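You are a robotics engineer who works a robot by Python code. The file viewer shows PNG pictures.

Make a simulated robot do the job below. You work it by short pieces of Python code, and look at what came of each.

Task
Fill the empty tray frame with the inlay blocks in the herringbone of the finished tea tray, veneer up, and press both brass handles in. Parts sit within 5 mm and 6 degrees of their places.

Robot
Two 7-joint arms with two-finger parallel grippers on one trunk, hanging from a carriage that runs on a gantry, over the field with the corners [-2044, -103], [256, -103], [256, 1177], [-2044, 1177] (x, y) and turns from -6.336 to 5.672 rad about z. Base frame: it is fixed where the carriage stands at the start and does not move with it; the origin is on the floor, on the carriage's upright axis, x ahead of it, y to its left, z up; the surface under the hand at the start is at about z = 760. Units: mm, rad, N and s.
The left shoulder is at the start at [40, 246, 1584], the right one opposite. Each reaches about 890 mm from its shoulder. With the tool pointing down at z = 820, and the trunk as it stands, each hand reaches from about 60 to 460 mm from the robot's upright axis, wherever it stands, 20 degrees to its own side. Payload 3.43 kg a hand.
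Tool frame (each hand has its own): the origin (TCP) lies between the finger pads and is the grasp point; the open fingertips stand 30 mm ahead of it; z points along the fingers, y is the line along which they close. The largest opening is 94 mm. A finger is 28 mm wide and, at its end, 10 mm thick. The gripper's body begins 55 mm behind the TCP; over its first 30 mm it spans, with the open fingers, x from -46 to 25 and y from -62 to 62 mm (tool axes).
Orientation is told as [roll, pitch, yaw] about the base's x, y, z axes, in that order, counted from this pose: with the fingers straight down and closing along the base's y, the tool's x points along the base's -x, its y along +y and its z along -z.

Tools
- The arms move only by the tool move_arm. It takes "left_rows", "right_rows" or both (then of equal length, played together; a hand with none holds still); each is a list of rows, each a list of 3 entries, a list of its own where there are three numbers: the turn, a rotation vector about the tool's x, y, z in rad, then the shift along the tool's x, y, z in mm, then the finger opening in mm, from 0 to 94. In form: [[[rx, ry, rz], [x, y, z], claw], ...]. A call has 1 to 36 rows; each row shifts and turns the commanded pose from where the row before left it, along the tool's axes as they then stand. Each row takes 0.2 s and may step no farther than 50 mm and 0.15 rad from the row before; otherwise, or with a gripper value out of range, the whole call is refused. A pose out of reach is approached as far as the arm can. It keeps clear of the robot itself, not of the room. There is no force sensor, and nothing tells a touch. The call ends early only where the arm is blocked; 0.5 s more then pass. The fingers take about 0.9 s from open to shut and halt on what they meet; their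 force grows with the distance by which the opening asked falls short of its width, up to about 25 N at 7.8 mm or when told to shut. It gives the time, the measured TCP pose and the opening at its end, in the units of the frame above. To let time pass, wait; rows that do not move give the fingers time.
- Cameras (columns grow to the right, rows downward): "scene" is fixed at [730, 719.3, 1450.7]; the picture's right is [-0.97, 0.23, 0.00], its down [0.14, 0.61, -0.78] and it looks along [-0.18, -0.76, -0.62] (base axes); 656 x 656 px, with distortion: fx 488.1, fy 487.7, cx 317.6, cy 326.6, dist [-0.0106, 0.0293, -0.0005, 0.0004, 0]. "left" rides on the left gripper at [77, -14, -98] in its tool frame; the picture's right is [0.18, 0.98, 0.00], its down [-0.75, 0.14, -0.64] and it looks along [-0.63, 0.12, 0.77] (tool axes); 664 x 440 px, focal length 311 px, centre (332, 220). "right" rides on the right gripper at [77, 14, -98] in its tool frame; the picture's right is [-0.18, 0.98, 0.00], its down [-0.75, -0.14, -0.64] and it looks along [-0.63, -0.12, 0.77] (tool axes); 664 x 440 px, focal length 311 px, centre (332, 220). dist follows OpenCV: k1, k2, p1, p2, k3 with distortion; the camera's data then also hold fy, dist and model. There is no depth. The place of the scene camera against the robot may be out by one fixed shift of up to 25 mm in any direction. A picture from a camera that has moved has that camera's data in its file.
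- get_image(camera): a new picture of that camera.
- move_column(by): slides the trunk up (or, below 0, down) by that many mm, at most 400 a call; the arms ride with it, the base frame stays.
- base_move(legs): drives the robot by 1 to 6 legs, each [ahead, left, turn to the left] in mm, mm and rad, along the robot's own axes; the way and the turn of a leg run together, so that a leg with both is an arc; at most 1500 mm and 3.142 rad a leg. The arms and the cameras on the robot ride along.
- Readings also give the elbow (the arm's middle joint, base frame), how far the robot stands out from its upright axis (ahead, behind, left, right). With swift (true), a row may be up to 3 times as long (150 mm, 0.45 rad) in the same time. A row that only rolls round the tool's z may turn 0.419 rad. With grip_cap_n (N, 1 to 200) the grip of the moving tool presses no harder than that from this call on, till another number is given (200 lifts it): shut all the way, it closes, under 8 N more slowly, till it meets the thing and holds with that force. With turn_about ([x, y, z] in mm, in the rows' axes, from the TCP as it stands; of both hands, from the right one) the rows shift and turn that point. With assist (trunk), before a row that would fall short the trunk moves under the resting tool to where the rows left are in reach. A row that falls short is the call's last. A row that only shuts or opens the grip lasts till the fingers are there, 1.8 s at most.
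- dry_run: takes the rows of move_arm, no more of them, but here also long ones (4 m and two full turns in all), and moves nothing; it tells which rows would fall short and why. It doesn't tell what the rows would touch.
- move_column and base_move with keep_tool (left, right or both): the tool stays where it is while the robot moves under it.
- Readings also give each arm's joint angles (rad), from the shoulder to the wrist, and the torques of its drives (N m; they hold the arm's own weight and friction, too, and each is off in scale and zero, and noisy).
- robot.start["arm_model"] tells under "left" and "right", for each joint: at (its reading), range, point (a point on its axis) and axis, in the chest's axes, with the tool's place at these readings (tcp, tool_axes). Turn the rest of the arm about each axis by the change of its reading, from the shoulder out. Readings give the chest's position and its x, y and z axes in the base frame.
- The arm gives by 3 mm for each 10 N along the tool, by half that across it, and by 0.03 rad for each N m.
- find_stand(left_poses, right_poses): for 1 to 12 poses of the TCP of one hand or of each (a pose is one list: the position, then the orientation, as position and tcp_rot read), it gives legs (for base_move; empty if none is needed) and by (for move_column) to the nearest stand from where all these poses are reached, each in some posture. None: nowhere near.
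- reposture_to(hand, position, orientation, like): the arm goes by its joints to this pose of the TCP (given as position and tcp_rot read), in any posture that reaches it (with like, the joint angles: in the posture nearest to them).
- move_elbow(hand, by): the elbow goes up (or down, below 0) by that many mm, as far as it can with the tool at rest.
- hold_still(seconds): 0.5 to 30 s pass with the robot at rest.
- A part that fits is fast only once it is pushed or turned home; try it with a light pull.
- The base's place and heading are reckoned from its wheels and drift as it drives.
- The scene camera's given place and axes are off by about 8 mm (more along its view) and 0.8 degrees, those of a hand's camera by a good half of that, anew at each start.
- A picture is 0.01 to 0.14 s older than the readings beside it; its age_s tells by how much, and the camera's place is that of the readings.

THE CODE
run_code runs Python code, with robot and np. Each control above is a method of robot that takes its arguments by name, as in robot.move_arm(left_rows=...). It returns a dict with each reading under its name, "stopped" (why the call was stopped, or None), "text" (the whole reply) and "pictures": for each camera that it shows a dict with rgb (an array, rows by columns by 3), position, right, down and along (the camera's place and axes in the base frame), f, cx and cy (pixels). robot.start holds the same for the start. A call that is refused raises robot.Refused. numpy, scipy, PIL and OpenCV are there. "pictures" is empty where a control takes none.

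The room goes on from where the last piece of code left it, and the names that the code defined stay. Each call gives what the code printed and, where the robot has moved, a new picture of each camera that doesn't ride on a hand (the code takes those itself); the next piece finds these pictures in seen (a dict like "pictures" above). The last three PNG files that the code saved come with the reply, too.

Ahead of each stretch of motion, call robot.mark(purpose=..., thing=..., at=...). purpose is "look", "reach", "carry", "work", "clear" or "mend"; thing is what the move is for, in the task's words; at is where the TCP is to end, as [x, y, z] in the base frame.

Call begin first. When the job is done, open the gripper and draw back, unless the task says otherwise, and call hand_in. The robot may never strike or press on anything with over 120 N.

Request:
begin()

```text
The code runs in /workdir/runs/start0.
t: 0.0
left_position: [505.6, 237.8, 1102.7]
left_tcp_rot: [-0.001, 0.0, 0.0]
left_gripper_width: 94.0
left_joint angles: [0.218, 0.003, -0.031, 1.529, 0.056, -1.745, -0.024]
left_joint torques: [11.85, -0.72, 0.23, 7.31, -0.09, -0.13, 0.01]
left_elbow: [144.7, 246.4, 1261.6]
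right_position: [471.0, -190.9, 1062.1]
right_tcp_rot: [0.0, 0.001, 0.0]
right_gripper_width: 94.2
right_joint angles: [0.12, -0.016, -0.129, 1.534, 0.005, -1.656, 0.124]
right_joint torques: [12.38, -1.34, 0.3, 8.83, -0.03, 0.06, -0.02]
right_elbow: [113.2, -235.7, 1253.6]
trunk travel left (down, up): [-737.0, 44.0]
robot x, y, heading: [-0.7, 2.6, 0.002]
stands out: [551.0, 94.0, 304.0, 304.0]
chest position: [0.6, -0.4, 1584.0]
chest axes: [[1.0, 0.0, 0.0], [0.0, 1.0, 0.0], [0.0, 0.0, 1.0]]
at 0 s; pictures: scene
```

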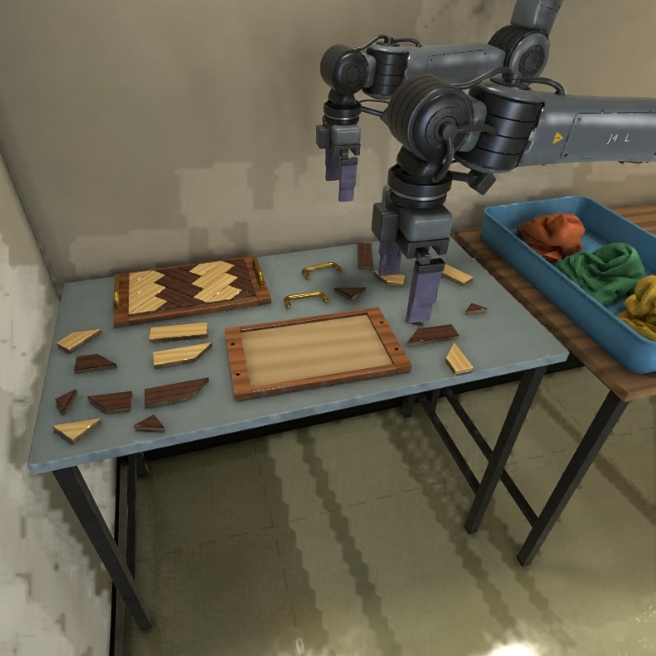

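```python
from PIL import Image
import cv2, json
print(robot.start.keys())
print({k:v for k,v in robot.start.items() if k not in ('pictures','text')})
P={}
for c in ['scene','left','right']:
    r=robot.get_image(camera=c)
    p=r['pictures'][c]
    P[c]=p
    print(c,{k:v for k,v in p.items() if k!='rgb'})
Image.fromarray(P['scene']['rgb'][220:480,0:600]).resize((1800,780),Image.LANCZOS).save('s.png')
Image.fromarray(P['left']['rgb']).resize((1328,880),Image.LANCZOS).save('l.png')
Image.fromarray(P['right']['rgb']).resize((1328,880),Image.LANCZOS).save('r.png')
```

```text
dict_keys(['stopped', 'text', 't', 'left_position', 'left_tcp_rot', 'left_gripper_width', 'left_joint angles', 'left_joint torques', 'left_elbow', 'right_position', 'right_tcp_rot', 'right_gripper_width', 'right_joint angles', 'right_joint torques', 'right_elbow', 'trunk travel left (down, up)', 'robot x, y, heading', 'stands out', 'chest position', 'chest axes', 'pictures', 'arm_model'])
{'stopped': None, 't': 0.0, 'left_position': [505.6, 237.8, 1102.7], 'left_tcp_rot': [-0.001, 0.0, 0.0], 'left_gripper_width': 94.0, 'left_joint angles': [0.218, 0.003, -0.031, 1.529, 0.056, -1.745, -0.024], 'left_joint torques': [11.85, -0.72, 0.23, 7.31, -0.09, -0.13, 0.01], 'left_elbow': [144.7, 246.4, 1261.6], 'right_position': [471.0, -190.9, 1062.1], 'right_tcp_rot': [0.0, 0.001, 0.0], 'right_gripper_width': 94.2, 'right_joint angles': [0.12, -0.016, -0.129, 1.534, 0.005, -1.656, 0.124], 'right_joint torques': [12.38, -1.34, 0.3, 8.83, -0.03, 0.06, -0.02], 'right_elbow': [113.2, -235.7, 1253.6], 'trunk travel left (down, up)': [-737.0, 44.0], 'robot x, y, heading': [-0.7, 2.6, 0.002], 'stands out': [551.0, 94.0, 304.0, 304.0], 'chest position': [0.6, -0.4, 1584.0], 'chest axes': [[1.0, 0.0, 0.0], [0.0, 1.0, 0.0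], [0.0, 0.0, 1.0]], 'arm_model': {'left': {'at': [0.21747, 0.00297, -0.03211, 1.52873, 0.05637, -1.7462, -0.02461], 'range': [[-1.15192, 2.96706], [-0.40143, 2.56563], [-2.56563, 2.56563], [0.03491, 2.51327], [-1.46608, 1.46608], [-2.00713, 2.00713], [-3.00197, 3.00197]], 'point': [[40.0, 173.2, 0.0], [40.0, 246.2, 0.0], [61.9, 246.5, -99.2], [143.6, 246.2, -324.1], [427.6, 237.3, -305.5], [504.6, 239.2, -291.9], [504.6, 239.2, -346.9]], 'axis': [[0.0, -1.0, 0.0], [0.9764, 0.0, 0.2158], [-0.2158, -0.003, 0.9764], [-0.0307, -0.9995, -0.0098], [-0.1745, -0.0043, 0.9846], [0.0248, -0.9997, 0.0], [-0.0001, 0.0, 1.0]], 'slides': [False, False, False, False, False, False, False], 'tcp': [504.6, 239.2, -481.9], 'tool_axes': [[-1.0, -0.0001, -0.0001], [-0.0001, 1.0, 0.0], [0.0001, 0.0, -1.0]]}, 'right': {'at': [0.12078, -0.01518, -0.12881, 1.5338, 0.00593, -1.65544, 0.12392], 'range': [[-1.15192, 2.96706], [-0.40143, 2.56563], [-2.56563, 2.56563], [0.03491, 2.51327], [-1.46608, 1.46608], [-2.00713, 2.00713], [-3.00197, 3.00197]], 'point': [[40.0, -173.2, 0.0], [40.0, -246.2, 0.0], [52.2, -244.6, -100.9], [111.6, -237.0, -332.5], [393.9, -200.2, -339.7], [471.2, -190.6, -333.0], [471.2, -190.6, -388.0]], 'axis': [[0.0, -1.0, 0.0], [-0.9927, 0.0, -0.1205], [0.1205, 0.0152, -0.9926], [0.1293, -0.9916, 0.0005], [0.0841, 0.0105, -0.9964], [0.1235, -0.9923, 0.0], [0.0001, 0.0, -1.0]], 'slides': [False, False, False, False, False, False, False], 'tcp': [471.2, -190.6, -523.0], 'tool_axes': [[-1.0, 0.0, -0.0001], [0.0, 1.0, 0.0], [0.0001, 0.0, -1.0]]}}}
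scene {'position': array([ 730. ,  719.3, 1450.7]), 'right': array([-0.9736,  0.2285,  0.    ]), 'down': array([ 0.1426,  0.6075, -0.7814]), 'along': array([-0.1785, -0.7607, -0.624 ]), 'f': 488.1, 'cx': 317.6, 'cy': 326.6, 'fy': 487.7, 'dist': array([-0.0106,  0.0293, -0.0005,  0.0004,  0.    ]), 'model': 'radial', 'age_s': 0.047}
left {'position': array([ 427.2,  225.8, 1200.4]), 'right': array([-1.832e-01,  9.831e-01, -8.000e-04]), 'down': array([0.754 , 0.141 , 0.6416]), 'along': array([ 0.6308,  0.1169, -0.767 ]), 'f': 311.1, 'cx': 332.0, 'cy': 220.0, 'age_s': 0.047}
right {'position': array([ 393. , -176.9, 1159.8]), 'right': array([ 1.842e-01,  9.829e-01, -3.000e-04]), 'down': array([ 0.7528, -0.141 ,  0.6429]), 'along': array([ 0.6319, -0.1187, -0.7659]), 'f': 311.1, 'cx': 332.0, 'cy': 220.0, 'age_s': 0.04}
at 0 s; pictures: s.png, l.png, r.png
```

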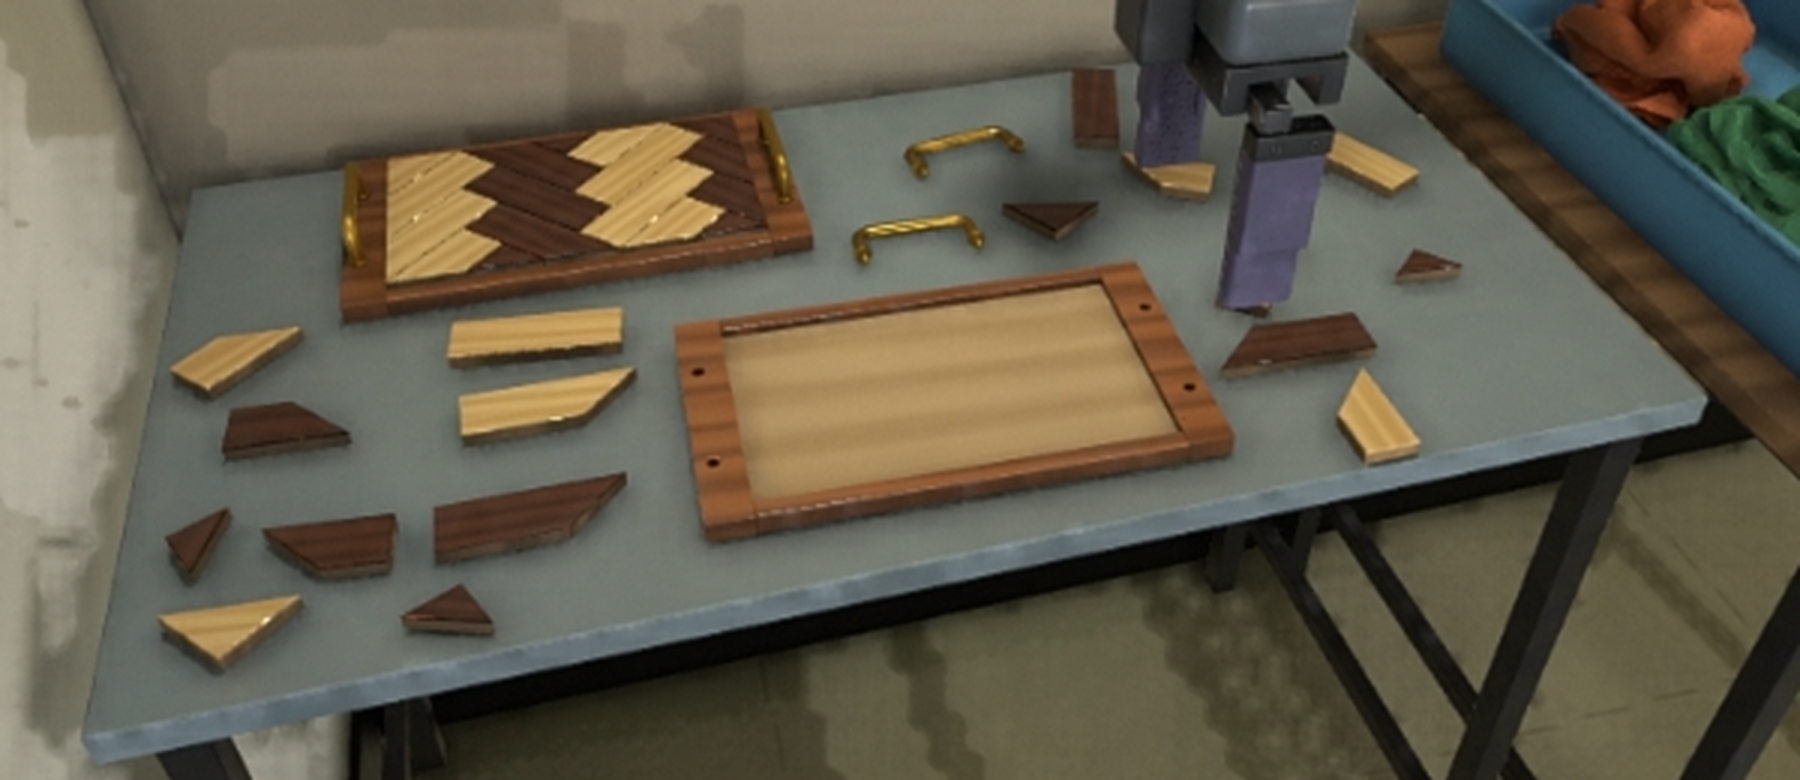

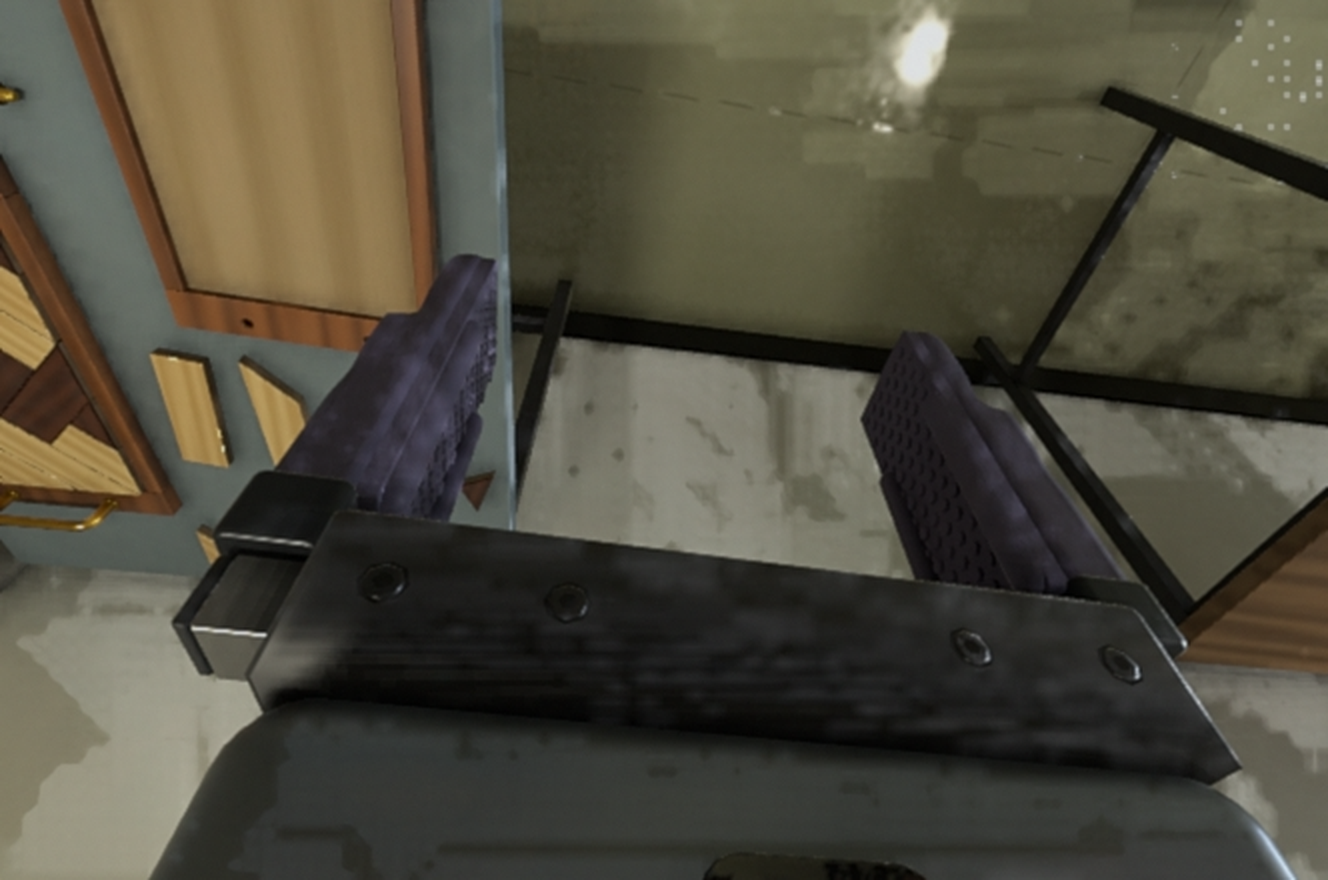

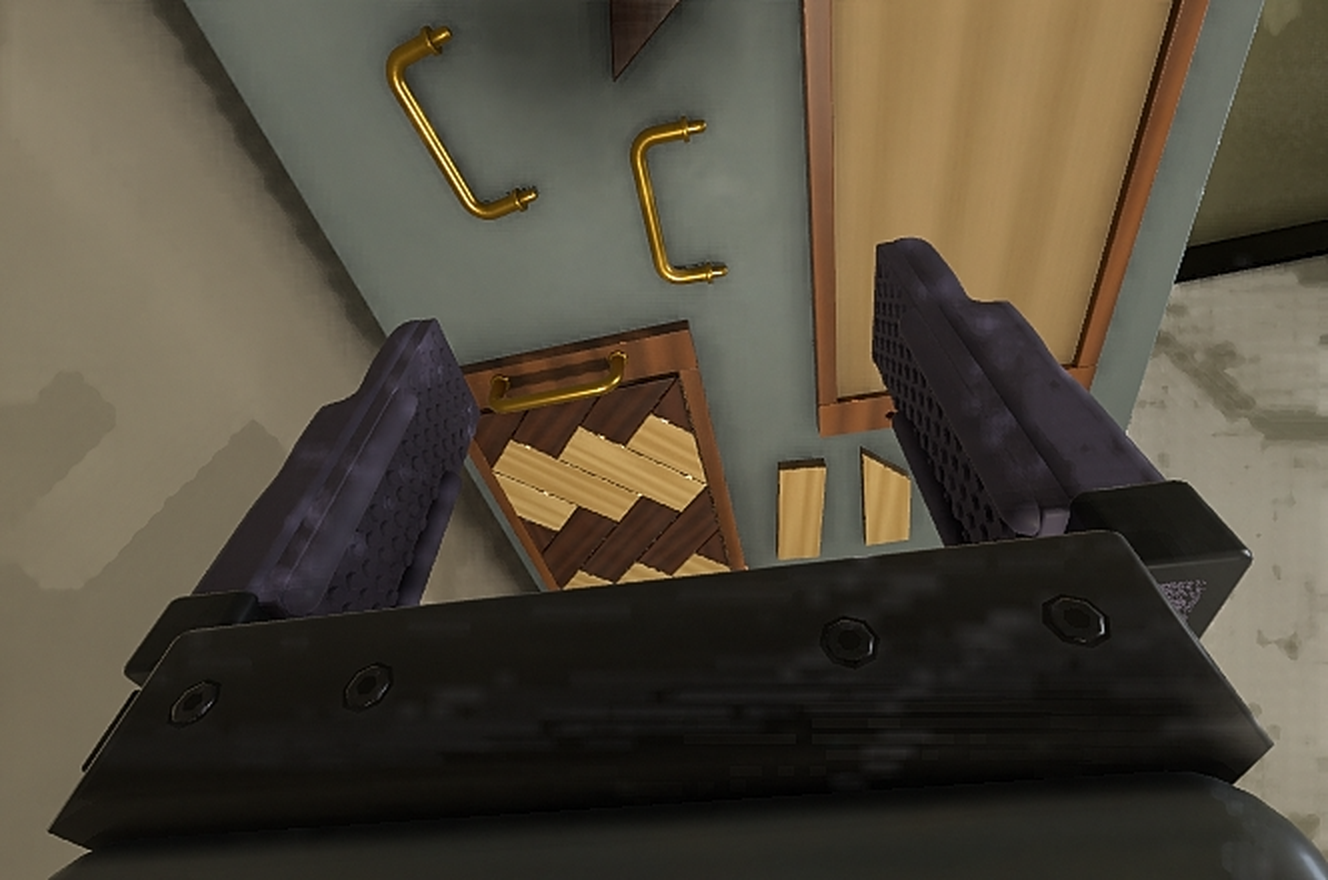

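```python
from scipy.spatial.transform import Rotation as Rot
def camR(p): return np.array([p['right'],p['down'],p['along']],float)
def proj(p,X):
    X=np.asarray(X,float); sh=X.shape[:-1]
    c=(X.reshape(-1,3)-p['position'])@camR(p).T
    x=c[:,0]/c[:,2]; y=c[:,1]/c[:,2]
    if 'dist' in p:
        k1,k2,p1,p2,k3=p['dist']; r2=x*x+y*y; rad=1+k1*r2+k2*r2**2+k3*r2**3
        x,y=x*rad+2*p1*x*y+p2*(r2+2*x*x), y*rad+p1*(r2+2*y*y)+2*p2*x*y
    u=p['f']*x+p['cx']; v=p.get('fy',p['f'])*y+p['cy']
    u[c[:,2]<=0]=-1e4
    return np.stack([u,v],-1).reshape(*sh,2)
def ray(p,uv):
    uv=np.asarray(uv,float).reshape(-1,2)
    K=np.array([[p['f'],0,p['cx']],[0,p.get('fy',p['f']),p['cy']],[0,0,1]])
    n=cv2.undistortPoints(uv.reshape(-1,1,2),K,np.array(p.get('dist',np.zeros(5)),float)).reshape(-1,2)
    d=np.c_[n,np.ones(len(n))]@np.linalg.inv(camR(p)).T
    return d/np.linalg.norm(d,axis=1,keepdims=True)
def bp(p,uv,z):
    d=ray(p,uv); t=(z-p['position'][2])/d[:,2]
    return p['position']+d*t[:,None]
# ortho: columns = +x, rows = -y
def ortho(p,z,x0,x1,y0,y1,s=2,grid=50,interp=cv2.INTER_CUBIC):
    xs=x0+(np.arange(int((x1-x0)*s))+.5)/s; ys=y1-(np.arange(int((y1-y0)*s))+.5)/s
    X,Y=np.meshgrid(xs,ys); uv=proj(p,np.stack([X,Y,np.full_like(X,z)],-1)).astype(np.float32)
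    im=cv2.remap(np.ascontiguousarray(p['rgb']),uv[...,0],uv[...,1],interp)
    if grid:
        for x in np.arange(np.ceil(x0/grid)*grid,x1,grid):
            c=int((x-x0)*s); cv2.line(im,(c,0),(c,12),(255,255,0),1); cv2.putText(im,str(int(x)),(c+2,22),0,0.4,(255,255,0),1)
            for y in np.arange(np.ceil(y0/grid)*grid,y1,grid):
                cv2.drawMarker(im,(c,int((y1-y)*s)),(0,255,255),cv2.MARKER_CROSS,5,1)
        for y in np.arange(np.ceil(y0/grid)*grid,y1,grid):
            r=int((y1-y)*s); cv2.line(im,(0,r),(12,r),(255,255,0),1); cv2.putText(im,str(int(y)),(14,r+4),0,0.4,(255,255,0),1)
    return im
def save(im,n): Image.fromarray(im).save(n)
save(ortho(P['scene'],770,50,1200,-480,200,1.5),'s.png')
save(ortho(P['left'],770,300,1200,-480,200,1.5),'l.png')
save(ortho(P['right'],770,300,1200,-480,200,1.5),'r.png')
```

```text
at 0 s; pictures: s.png, l.png, r.png
```

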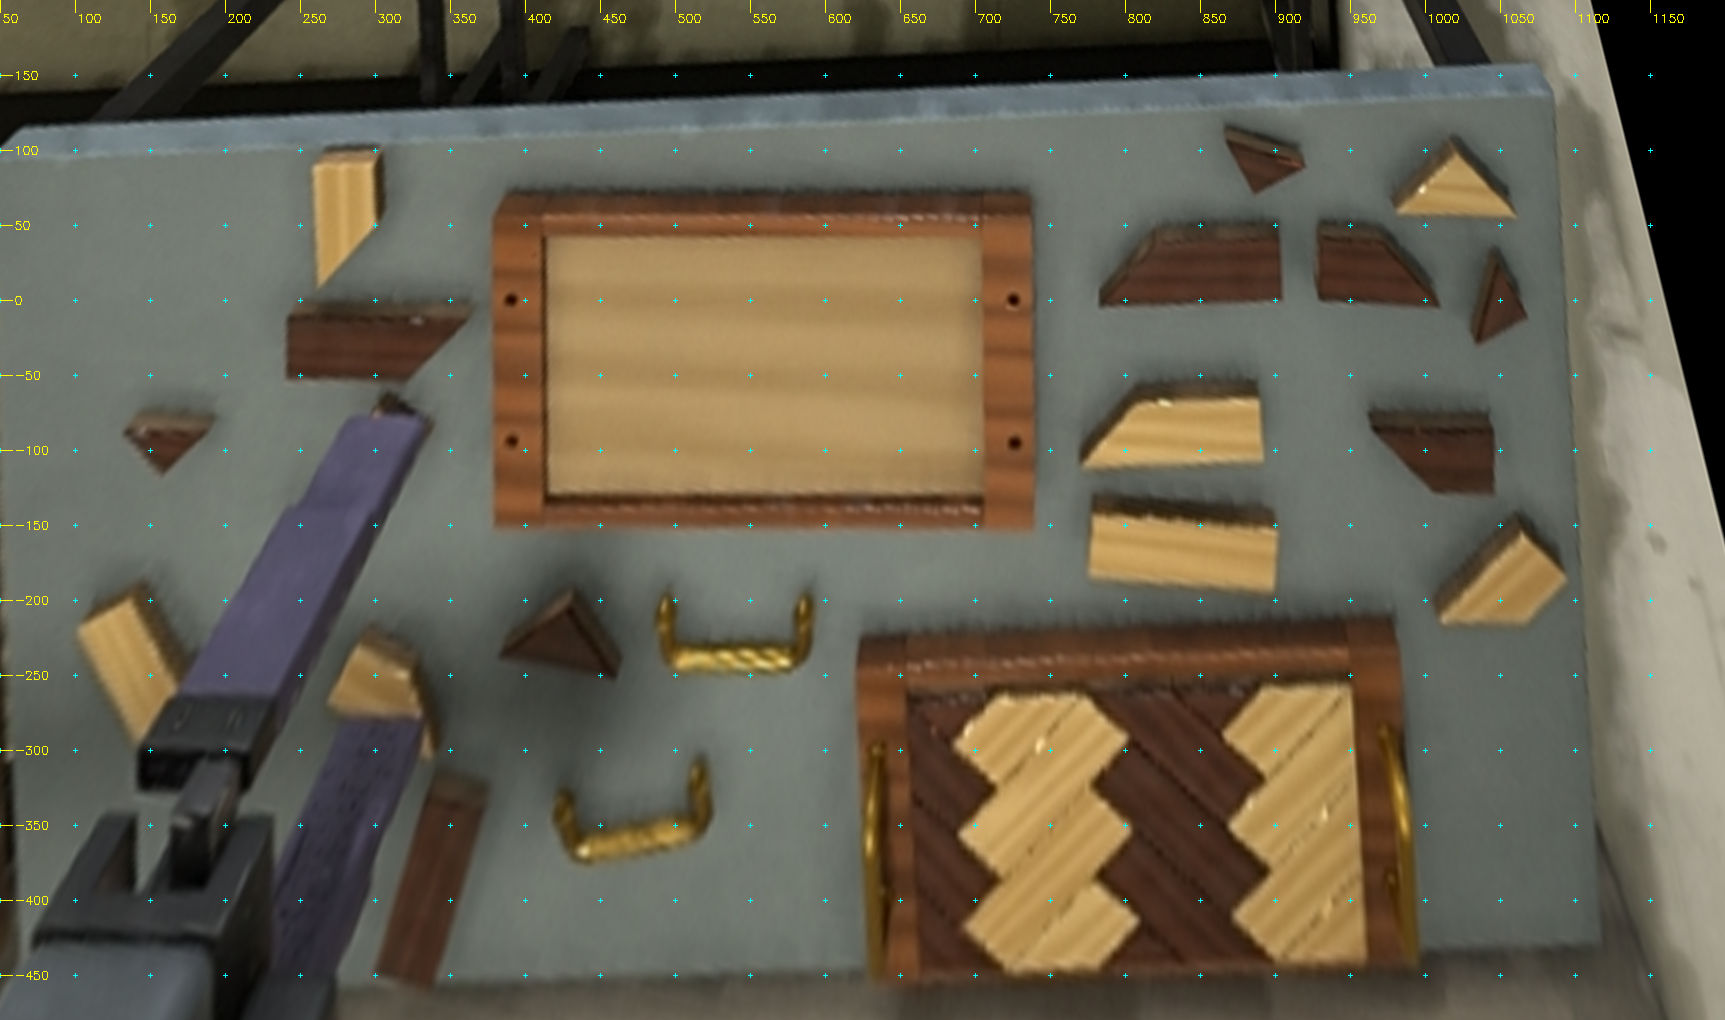

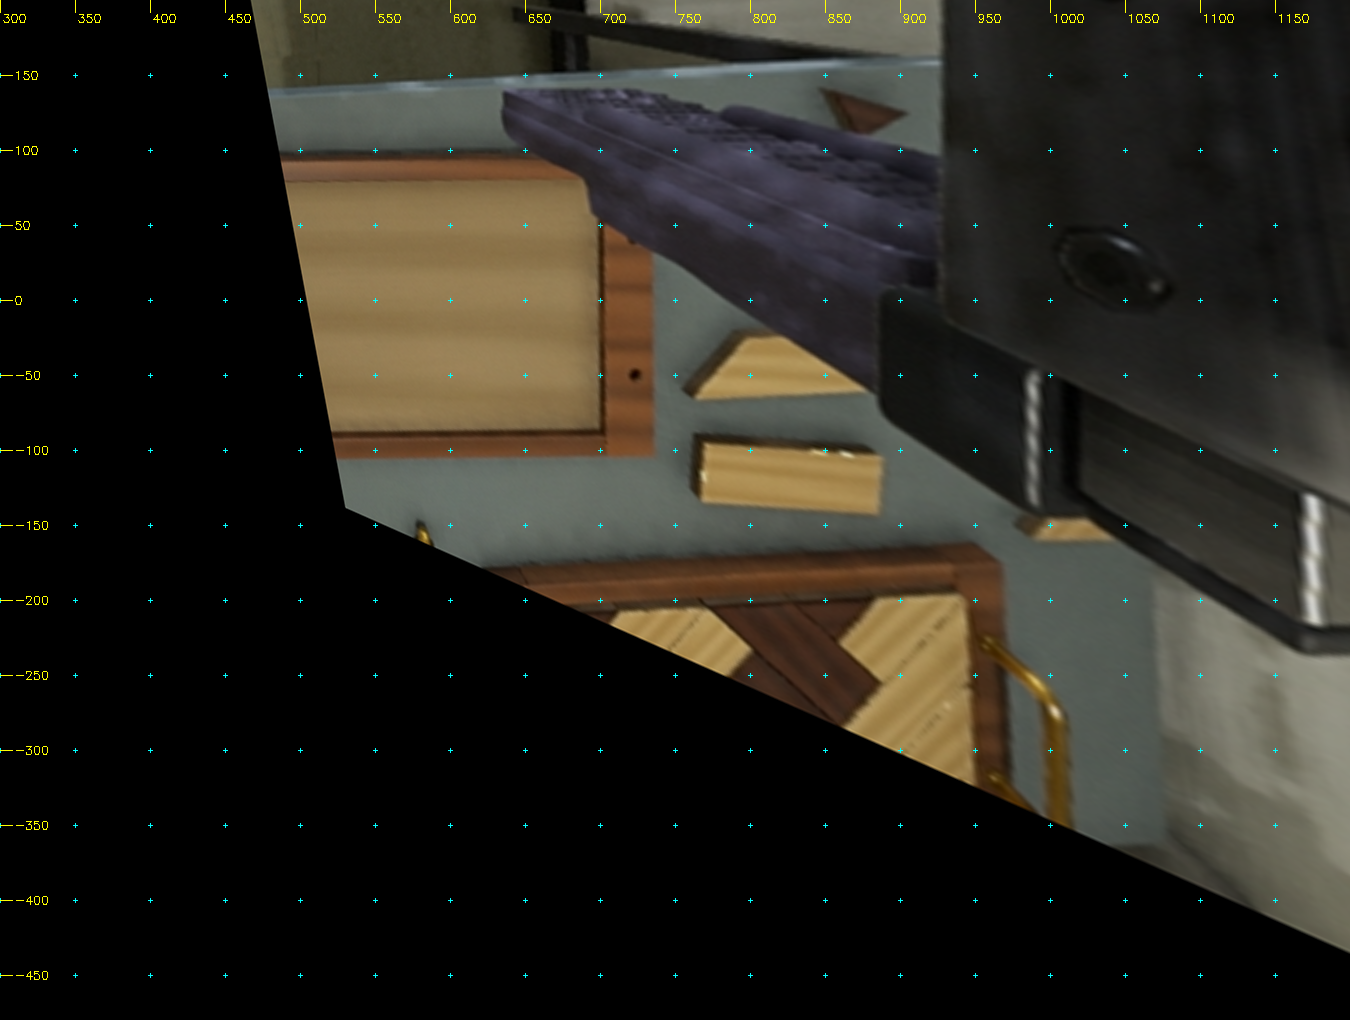

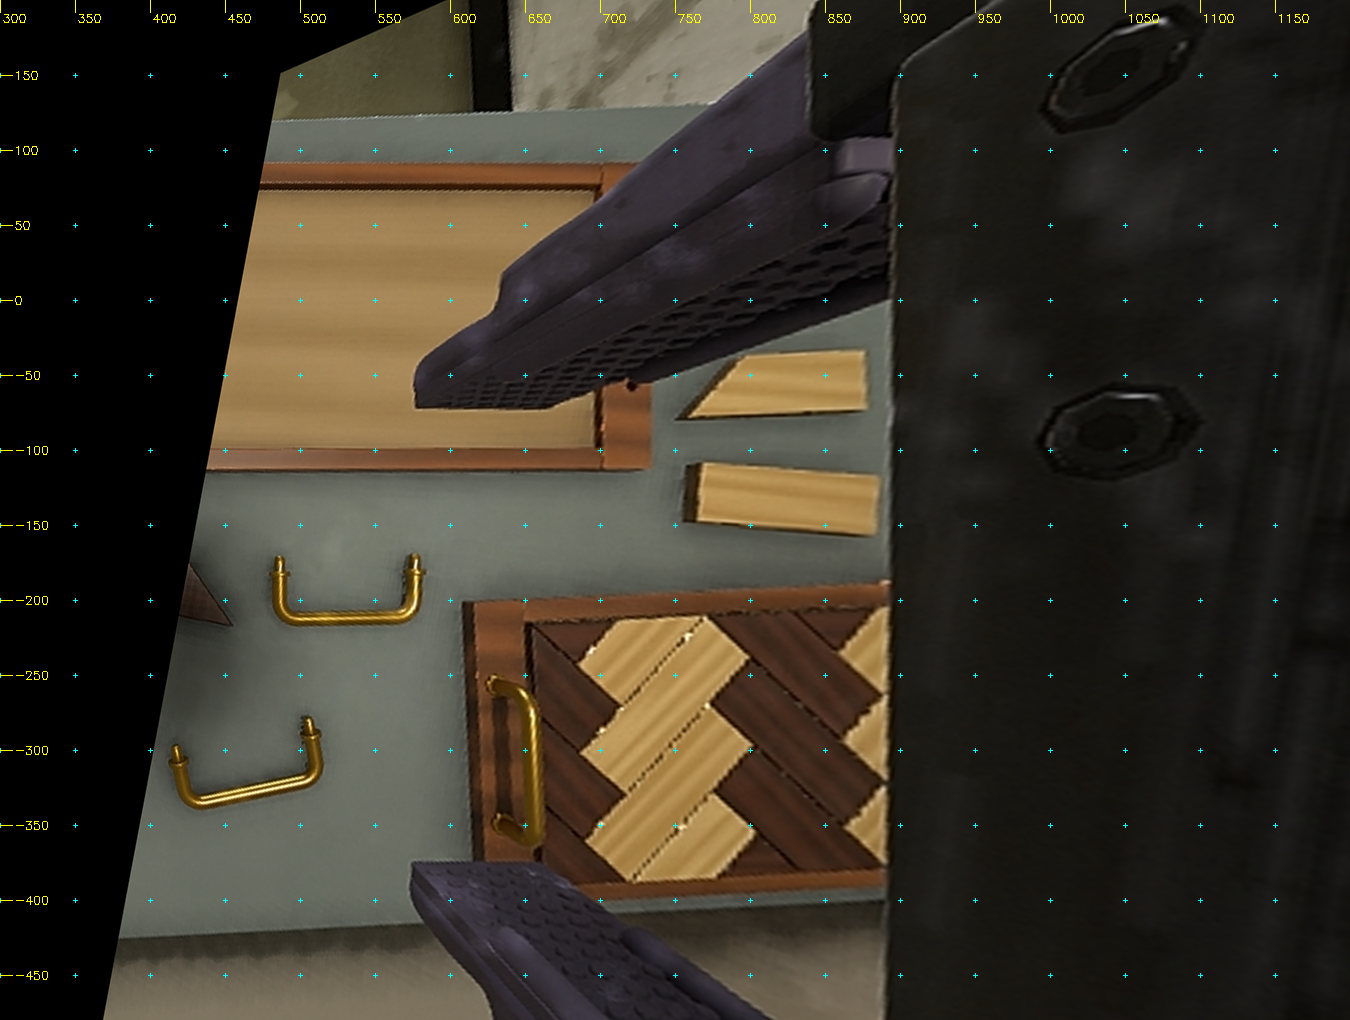

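```python
def crop(p,u0,u1,v0,v1,s=6,interp=Image.BICUBIC):
    return np.array(Image.fromarray(p['rgb'][v0:v1,u0:u1]).resize(((u1-u0)*s,(v1-v0)*s),interp))
save(crop(P['scene'],340,500,230,390,8),'s.png')
save(crop(P['left'],0,260,110,300,6),'l.png')
save(crop(P['right'],180,470,0,300,5),'r.png')
print('wall x', bp(P['left'],[[300,170],[430,185]],0))
print('wall y', bp(P['scene'],[[200,452],[400,405]],0))
print('wall x scene', bp(P['scene'],[[122,640],[122,560]],0))
```

```text
wall x [[1156.35835718  216.35966028    0.        ]
 [1125.4811464   813.10548062    0.        ]]
wall y [[ 893.61056969 -439.90561228    0.        ]
 [ 110.79300231 -488.96657747    0.        ]]
wall x scene [[1119.68905737  122.88564283    0.        ]
 [1137.16781352  -96.49556113    0.        ]]
at 0 s; pictures: s.png, l.png, r.png
```

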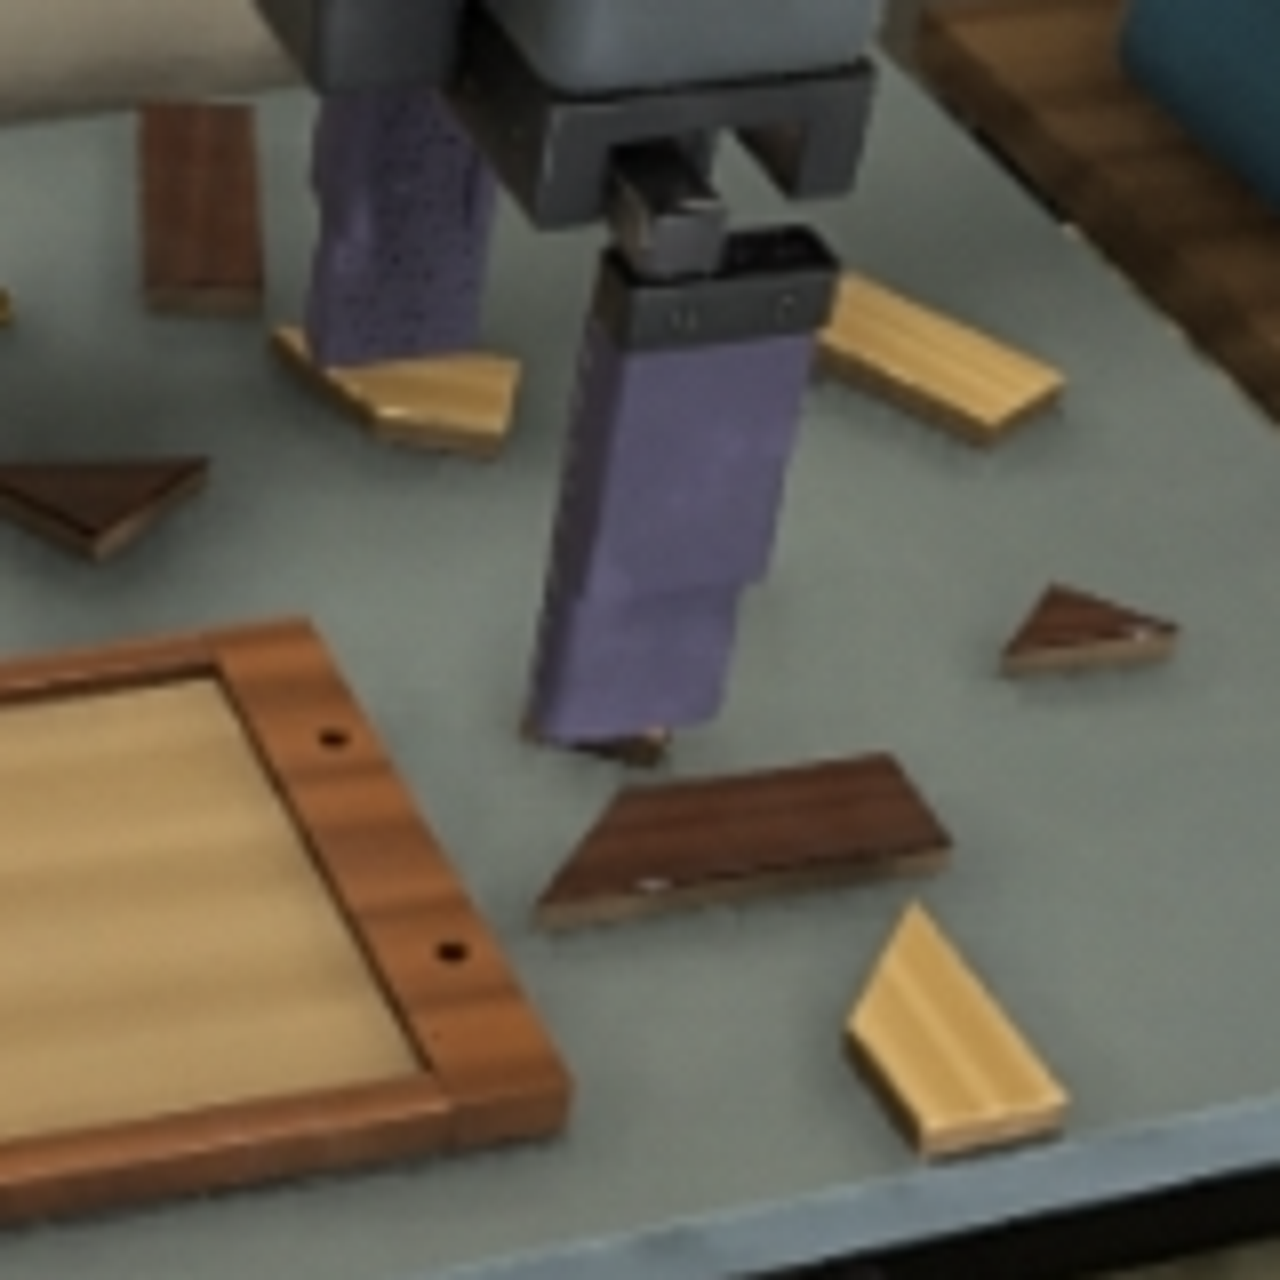

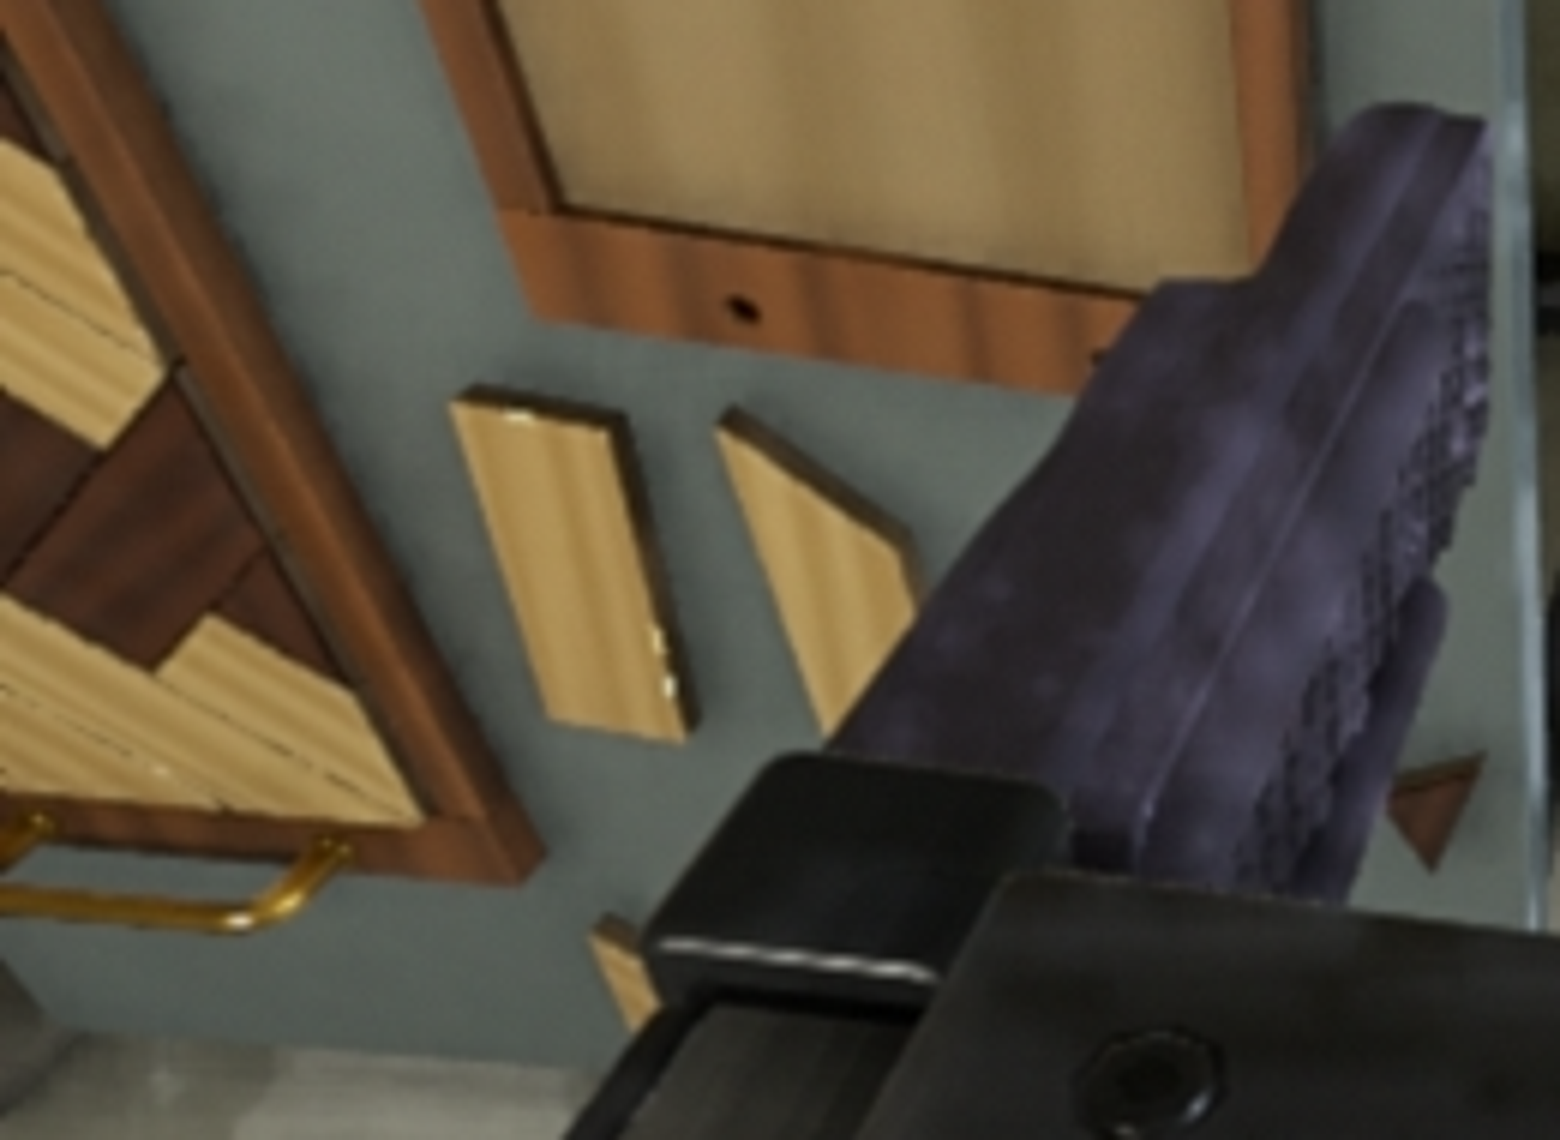

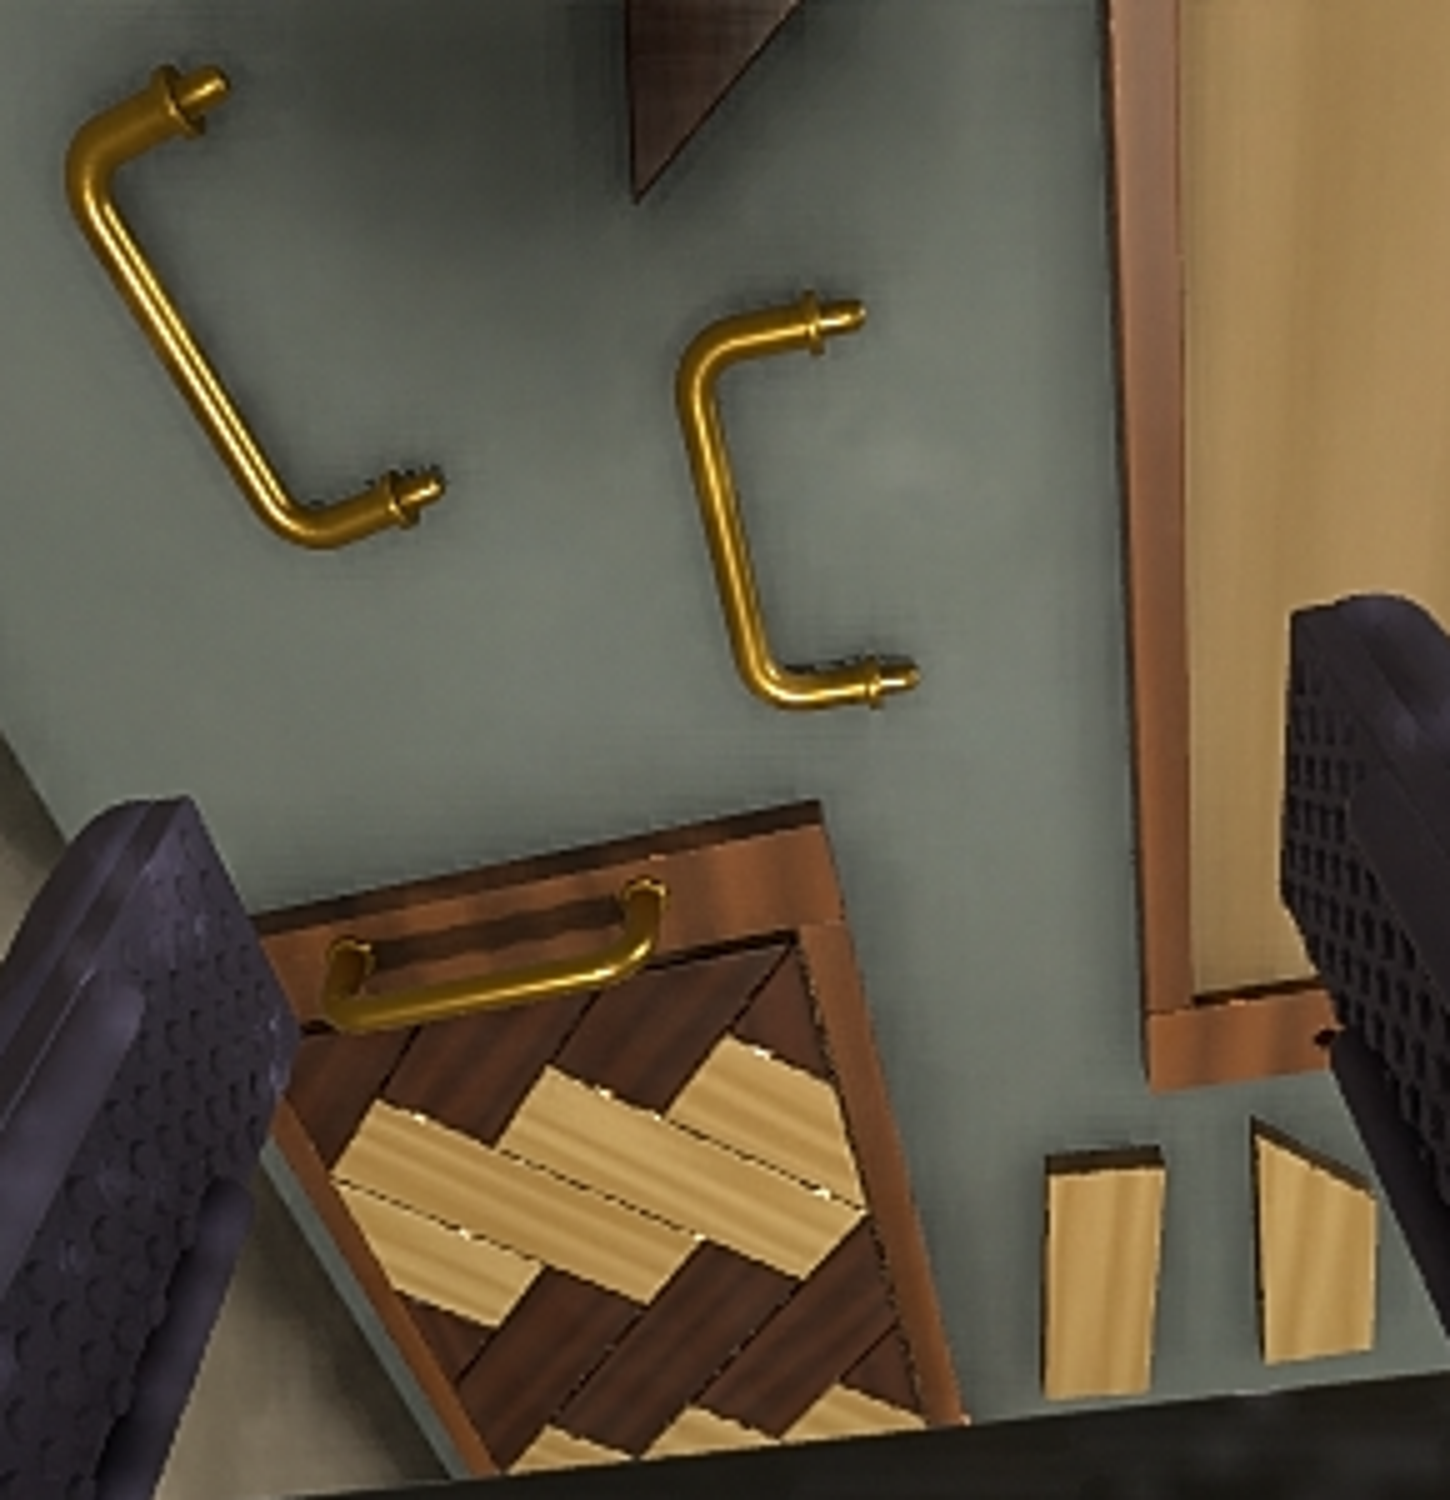

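```python
from scipy.optimize import least_squares
AM=robot.start['arm_model']
def rotv(v): return Rot.from_rotvec(v).as_matrix()
def Rz(a): c,s=np.cos(a),np.sin(a); return np.array([[c,-s,0],[s,c,0],[0,0,1.]])
R0=np.diag([-1.,1,-1])
def rod(a,t):
    K=np.array([[0,-a[2],a[1]],[a[2],0,-a[0]],[-a[1],a[0],0]]); return np.eye(3)+np.sin(t)*K+(1-np.cos(t))*K@K
AMn={h:dict(at=np.array(AM[h]['at']),rng=np.array(AM[h]['range']),pt=np.array(AM[h]['point']),ax=np.array(AM[h]['axis'])/np.linalg.norm(AM[h]['axis'],axis=1,keepdims=True),tcp=np.array(AM[h]['tcp']),R=Rot.from_matrix(np.array(AM[h]['tool_axes']).T).as_matrix()) for h in ['left','right']}
def fk(h,q,full=False):
    m=AMn[h]; R=np.eye(3); t=np.zeros(3); pts=[];axs=[]
    for i in range(7):
        pts.append(R@m['pt'][i]+t); axs.append(R@m['ax'][i])
        Ri=rod(m['ax'][i],q[i]-m['at'][i]); ti=m['pt'][i]-Ri@m['pt'][i]
        t=R@ti+t; R=R@Ri
    p=R@m['tcp']+t; RR=R@m['R']
    return (p,RR,np.array(pts),np.array(axs)) if full else (p,RR)
def ik(h,p,R,q0,it=60,null=0.15):
    m=AMn[h]; q=np.array(q0,float); mid=m['rng'].mean(1); half=(m['rng'][:,1]-m['rng'][:,0])/2
    for k in range(it):
        pp,RR,pts,axs=fk(h,q,True)
        e=np.r_[(p-pp)/300,Rot.from_matrix(R@RR.T).as_rotvec()]
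        J=np.vstack([np.cross(axs,pp-pts).T/300,axs.T])
        Ji=J.T@np.linalg.inv(J@J.T+1e-3*np.eye(6))
        g=-((q-mid)/half)**3/half; g[6]=0
        dq=Ji@e+(null if k<it-10 else 0)*(np.eye(7)-np.linalg.pinv(J)@J)@g
        n=np.abs(dq).max(); dq*=min(1,0.3/max(n,1e-9))
        q=q+dq; q[:6]=np.clip(q[:6],m['rng'][:6,0],m['rng'][:6,1])
    pp,RR=fk(h,q)
    err=np.linalg.norm(p-pp)+300*np.linalg.norm(Rot.from_matrix(R@RR.T).as_rotvec())
    marg=np.minimum(q-m['rng'][:,0],m['rng'][:,1]-q)[:6].min()
    return q,err,marg
ptsL=[(880,125),(1000,100),(850,50),(945,50),(1025,35),(835,-50),(1000,-60),(828,-125),(1035,-140),(420,65),(420,-85),(690,70),(690,-80)]
ptsR=[(280,85),(290,5),(165,-60),(300,-70),(145,-205),(300,-220),(335,-345),(420,-190),(530,-210),(465,-325),(420,65),(420,-85),(690,70),(690,-80),(720,-5)]
def evalstand(x,y,th,zc,h,pts,verbose=False):
    out=[]
    for pt in pts:
        worst=9
        for z in (795,):
            p=Rz(-th)@(np.array([pt[0],pt[1],z])-[x,y,zc])
            q,err,marg=ik(h,p,R0,AMn[h]['at'],it=35)
            worst=min(worst,marg if err<2 else -err/100)
        out.append(worst)
        if verbose: print(h,pt,q.round(2),round(err,1),round(marg,2),(Rz(th)@fk(h,q,True)[2][3]+[x,y,zc]).round())
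    return np.array(out)
import time
t0=time.time(); res=[]
for th in (-0.5,-0.8,-1.1,-1.4):
  for y in (0,100,200,300):
    for zc in (1150,1250,1350):
        a=evalstand(250,y,th,zc,'left',[ptsL[i] for i in (1,8,9,10)]); b=evalstand(250,y,th,zc,'right',[ptsR[i] for i in (0,2,6,12,13)])
        res.append((min(a.min(),b.min()),th,y,zc,a.round(2),b.round(2)))
res.sort(key=lambda r:-r[0])
for r in res[:15]: print(r)
print(time.time()-t0)
```

```text
(np.float64(-1.0374441387654552), -0.8, 200, 1250, array([ 0.4 , -1.04,  0.16,  0.16]), array([ 0.17,  0.01,  0.16, -0.99,  0.01]))
(np.float64(-1.167396619250245), -0.5, 100, 1250, array([ 0.51, -1.17,  0.21,  0.14]), array([0.19, 0.  , 0.17, 0.  , 0.18]))
(np.float64(-1.4245498365127351), -0.8, 300, 1150, array([ 0.28, -1.42, -0.72,  0.01]), array([-0.57, -0.74, -0.12, -0.2 ,  0.06]))
(np.float64(-1.5118641888078241), -0.8, 200, 1350, array([ 0.33, -1.43,  0.44,  0.31]), array([ 0.46,  0.24,  0.41, -1.51, -0.41]))
(np.float64(-1.5566469129510017), -0.5, 100, 1350, array([-0.27, -1.56,  0.49,  0.42]), array([ 0.47,  0.33,  0.26, -0.33,  0.16]))
(np.float64(-1.6856655408213321), -0.8, 300, 1250, array([ 0.41, -1.69,  0.14,  0.1 ]), array([ 0.14,  0.13,  0.23, -0.21,  0.06]))
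(np.float64(-1.6983221751423176), -0.5, 0, 1250, array([ 0.42, -0.65,  0.06,  0.16]), array([ 0.14,  0.14,  0.18, -1.7 ,  0.07]))
(np.float64(-1.7483819601487698), -0.5, 0, 1150, array([ 0.16, -0.34, -1.46, -0.76]), array([-0.79, -0.68, -0.3 , -1.75,  0.04]))
(np.float64(-1.7868514503891633), -0.5, 200, 1150, array([ 0.39, -1.55, -0.79, -0.27]), array([-0.91, -1.79, -0.77,  0.01,  0.  ]))
(np.float64(-1.801308868796543), -0.5, 200, 1250, array([-0.17, -1.8 ,  0.14,  0.17]), array([ 0.11, -1.54,  0.14,  0.13,  0.25]))
(np.float64(-2.0119610402106316), -0.8, 100, 1350, array([ 0.64, -0.9 ,  0.43,  0.42]), array([ 0.46,  0.32,  0.4 , -2.01, -1.03]))
(np.float64(-2.051385869299944), -0.8, 300, 1350, array([-0.43, -2.05,  0.42,  0.06]), array([ 0.43,  0.17,  0.51, -0.65, -0.29]))
(np.float64(-2.0536472731117374), -0.8, 100, 1250, array([ 0.32, -0.47,  0.14,  0.14]), array([ 0.18, -0.02,  0.14, -2.05, -0.57]))
(np.float64(-2.153473358717212), -0.5, 200, 1350, array([-0.61, -2.15,  0.42,  0.15]), array([0.41, 0.01, 0.33, 0.11, 0.23]))
(np.float64(-2.299875791943972), -0.5, 300, 1150, array([-0.35, -2.3 , -0.53, -1.2 ]), array([-1.79, -1.63, -0.46,  0.  ,  0.03]))
4.575259685516357
at 0 s; pictures: none, as the robot has not moved
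```

```python
import matplotlib
matplotlib.use('Agg')
```

```text
Traceback (most recent call last):
  File "code5", line 2, in <module>
    import matplotlib
ModuleNotFoundError: No module named 'matplotlib'
at 0 s; pictures: none, as the robot has not moved
```

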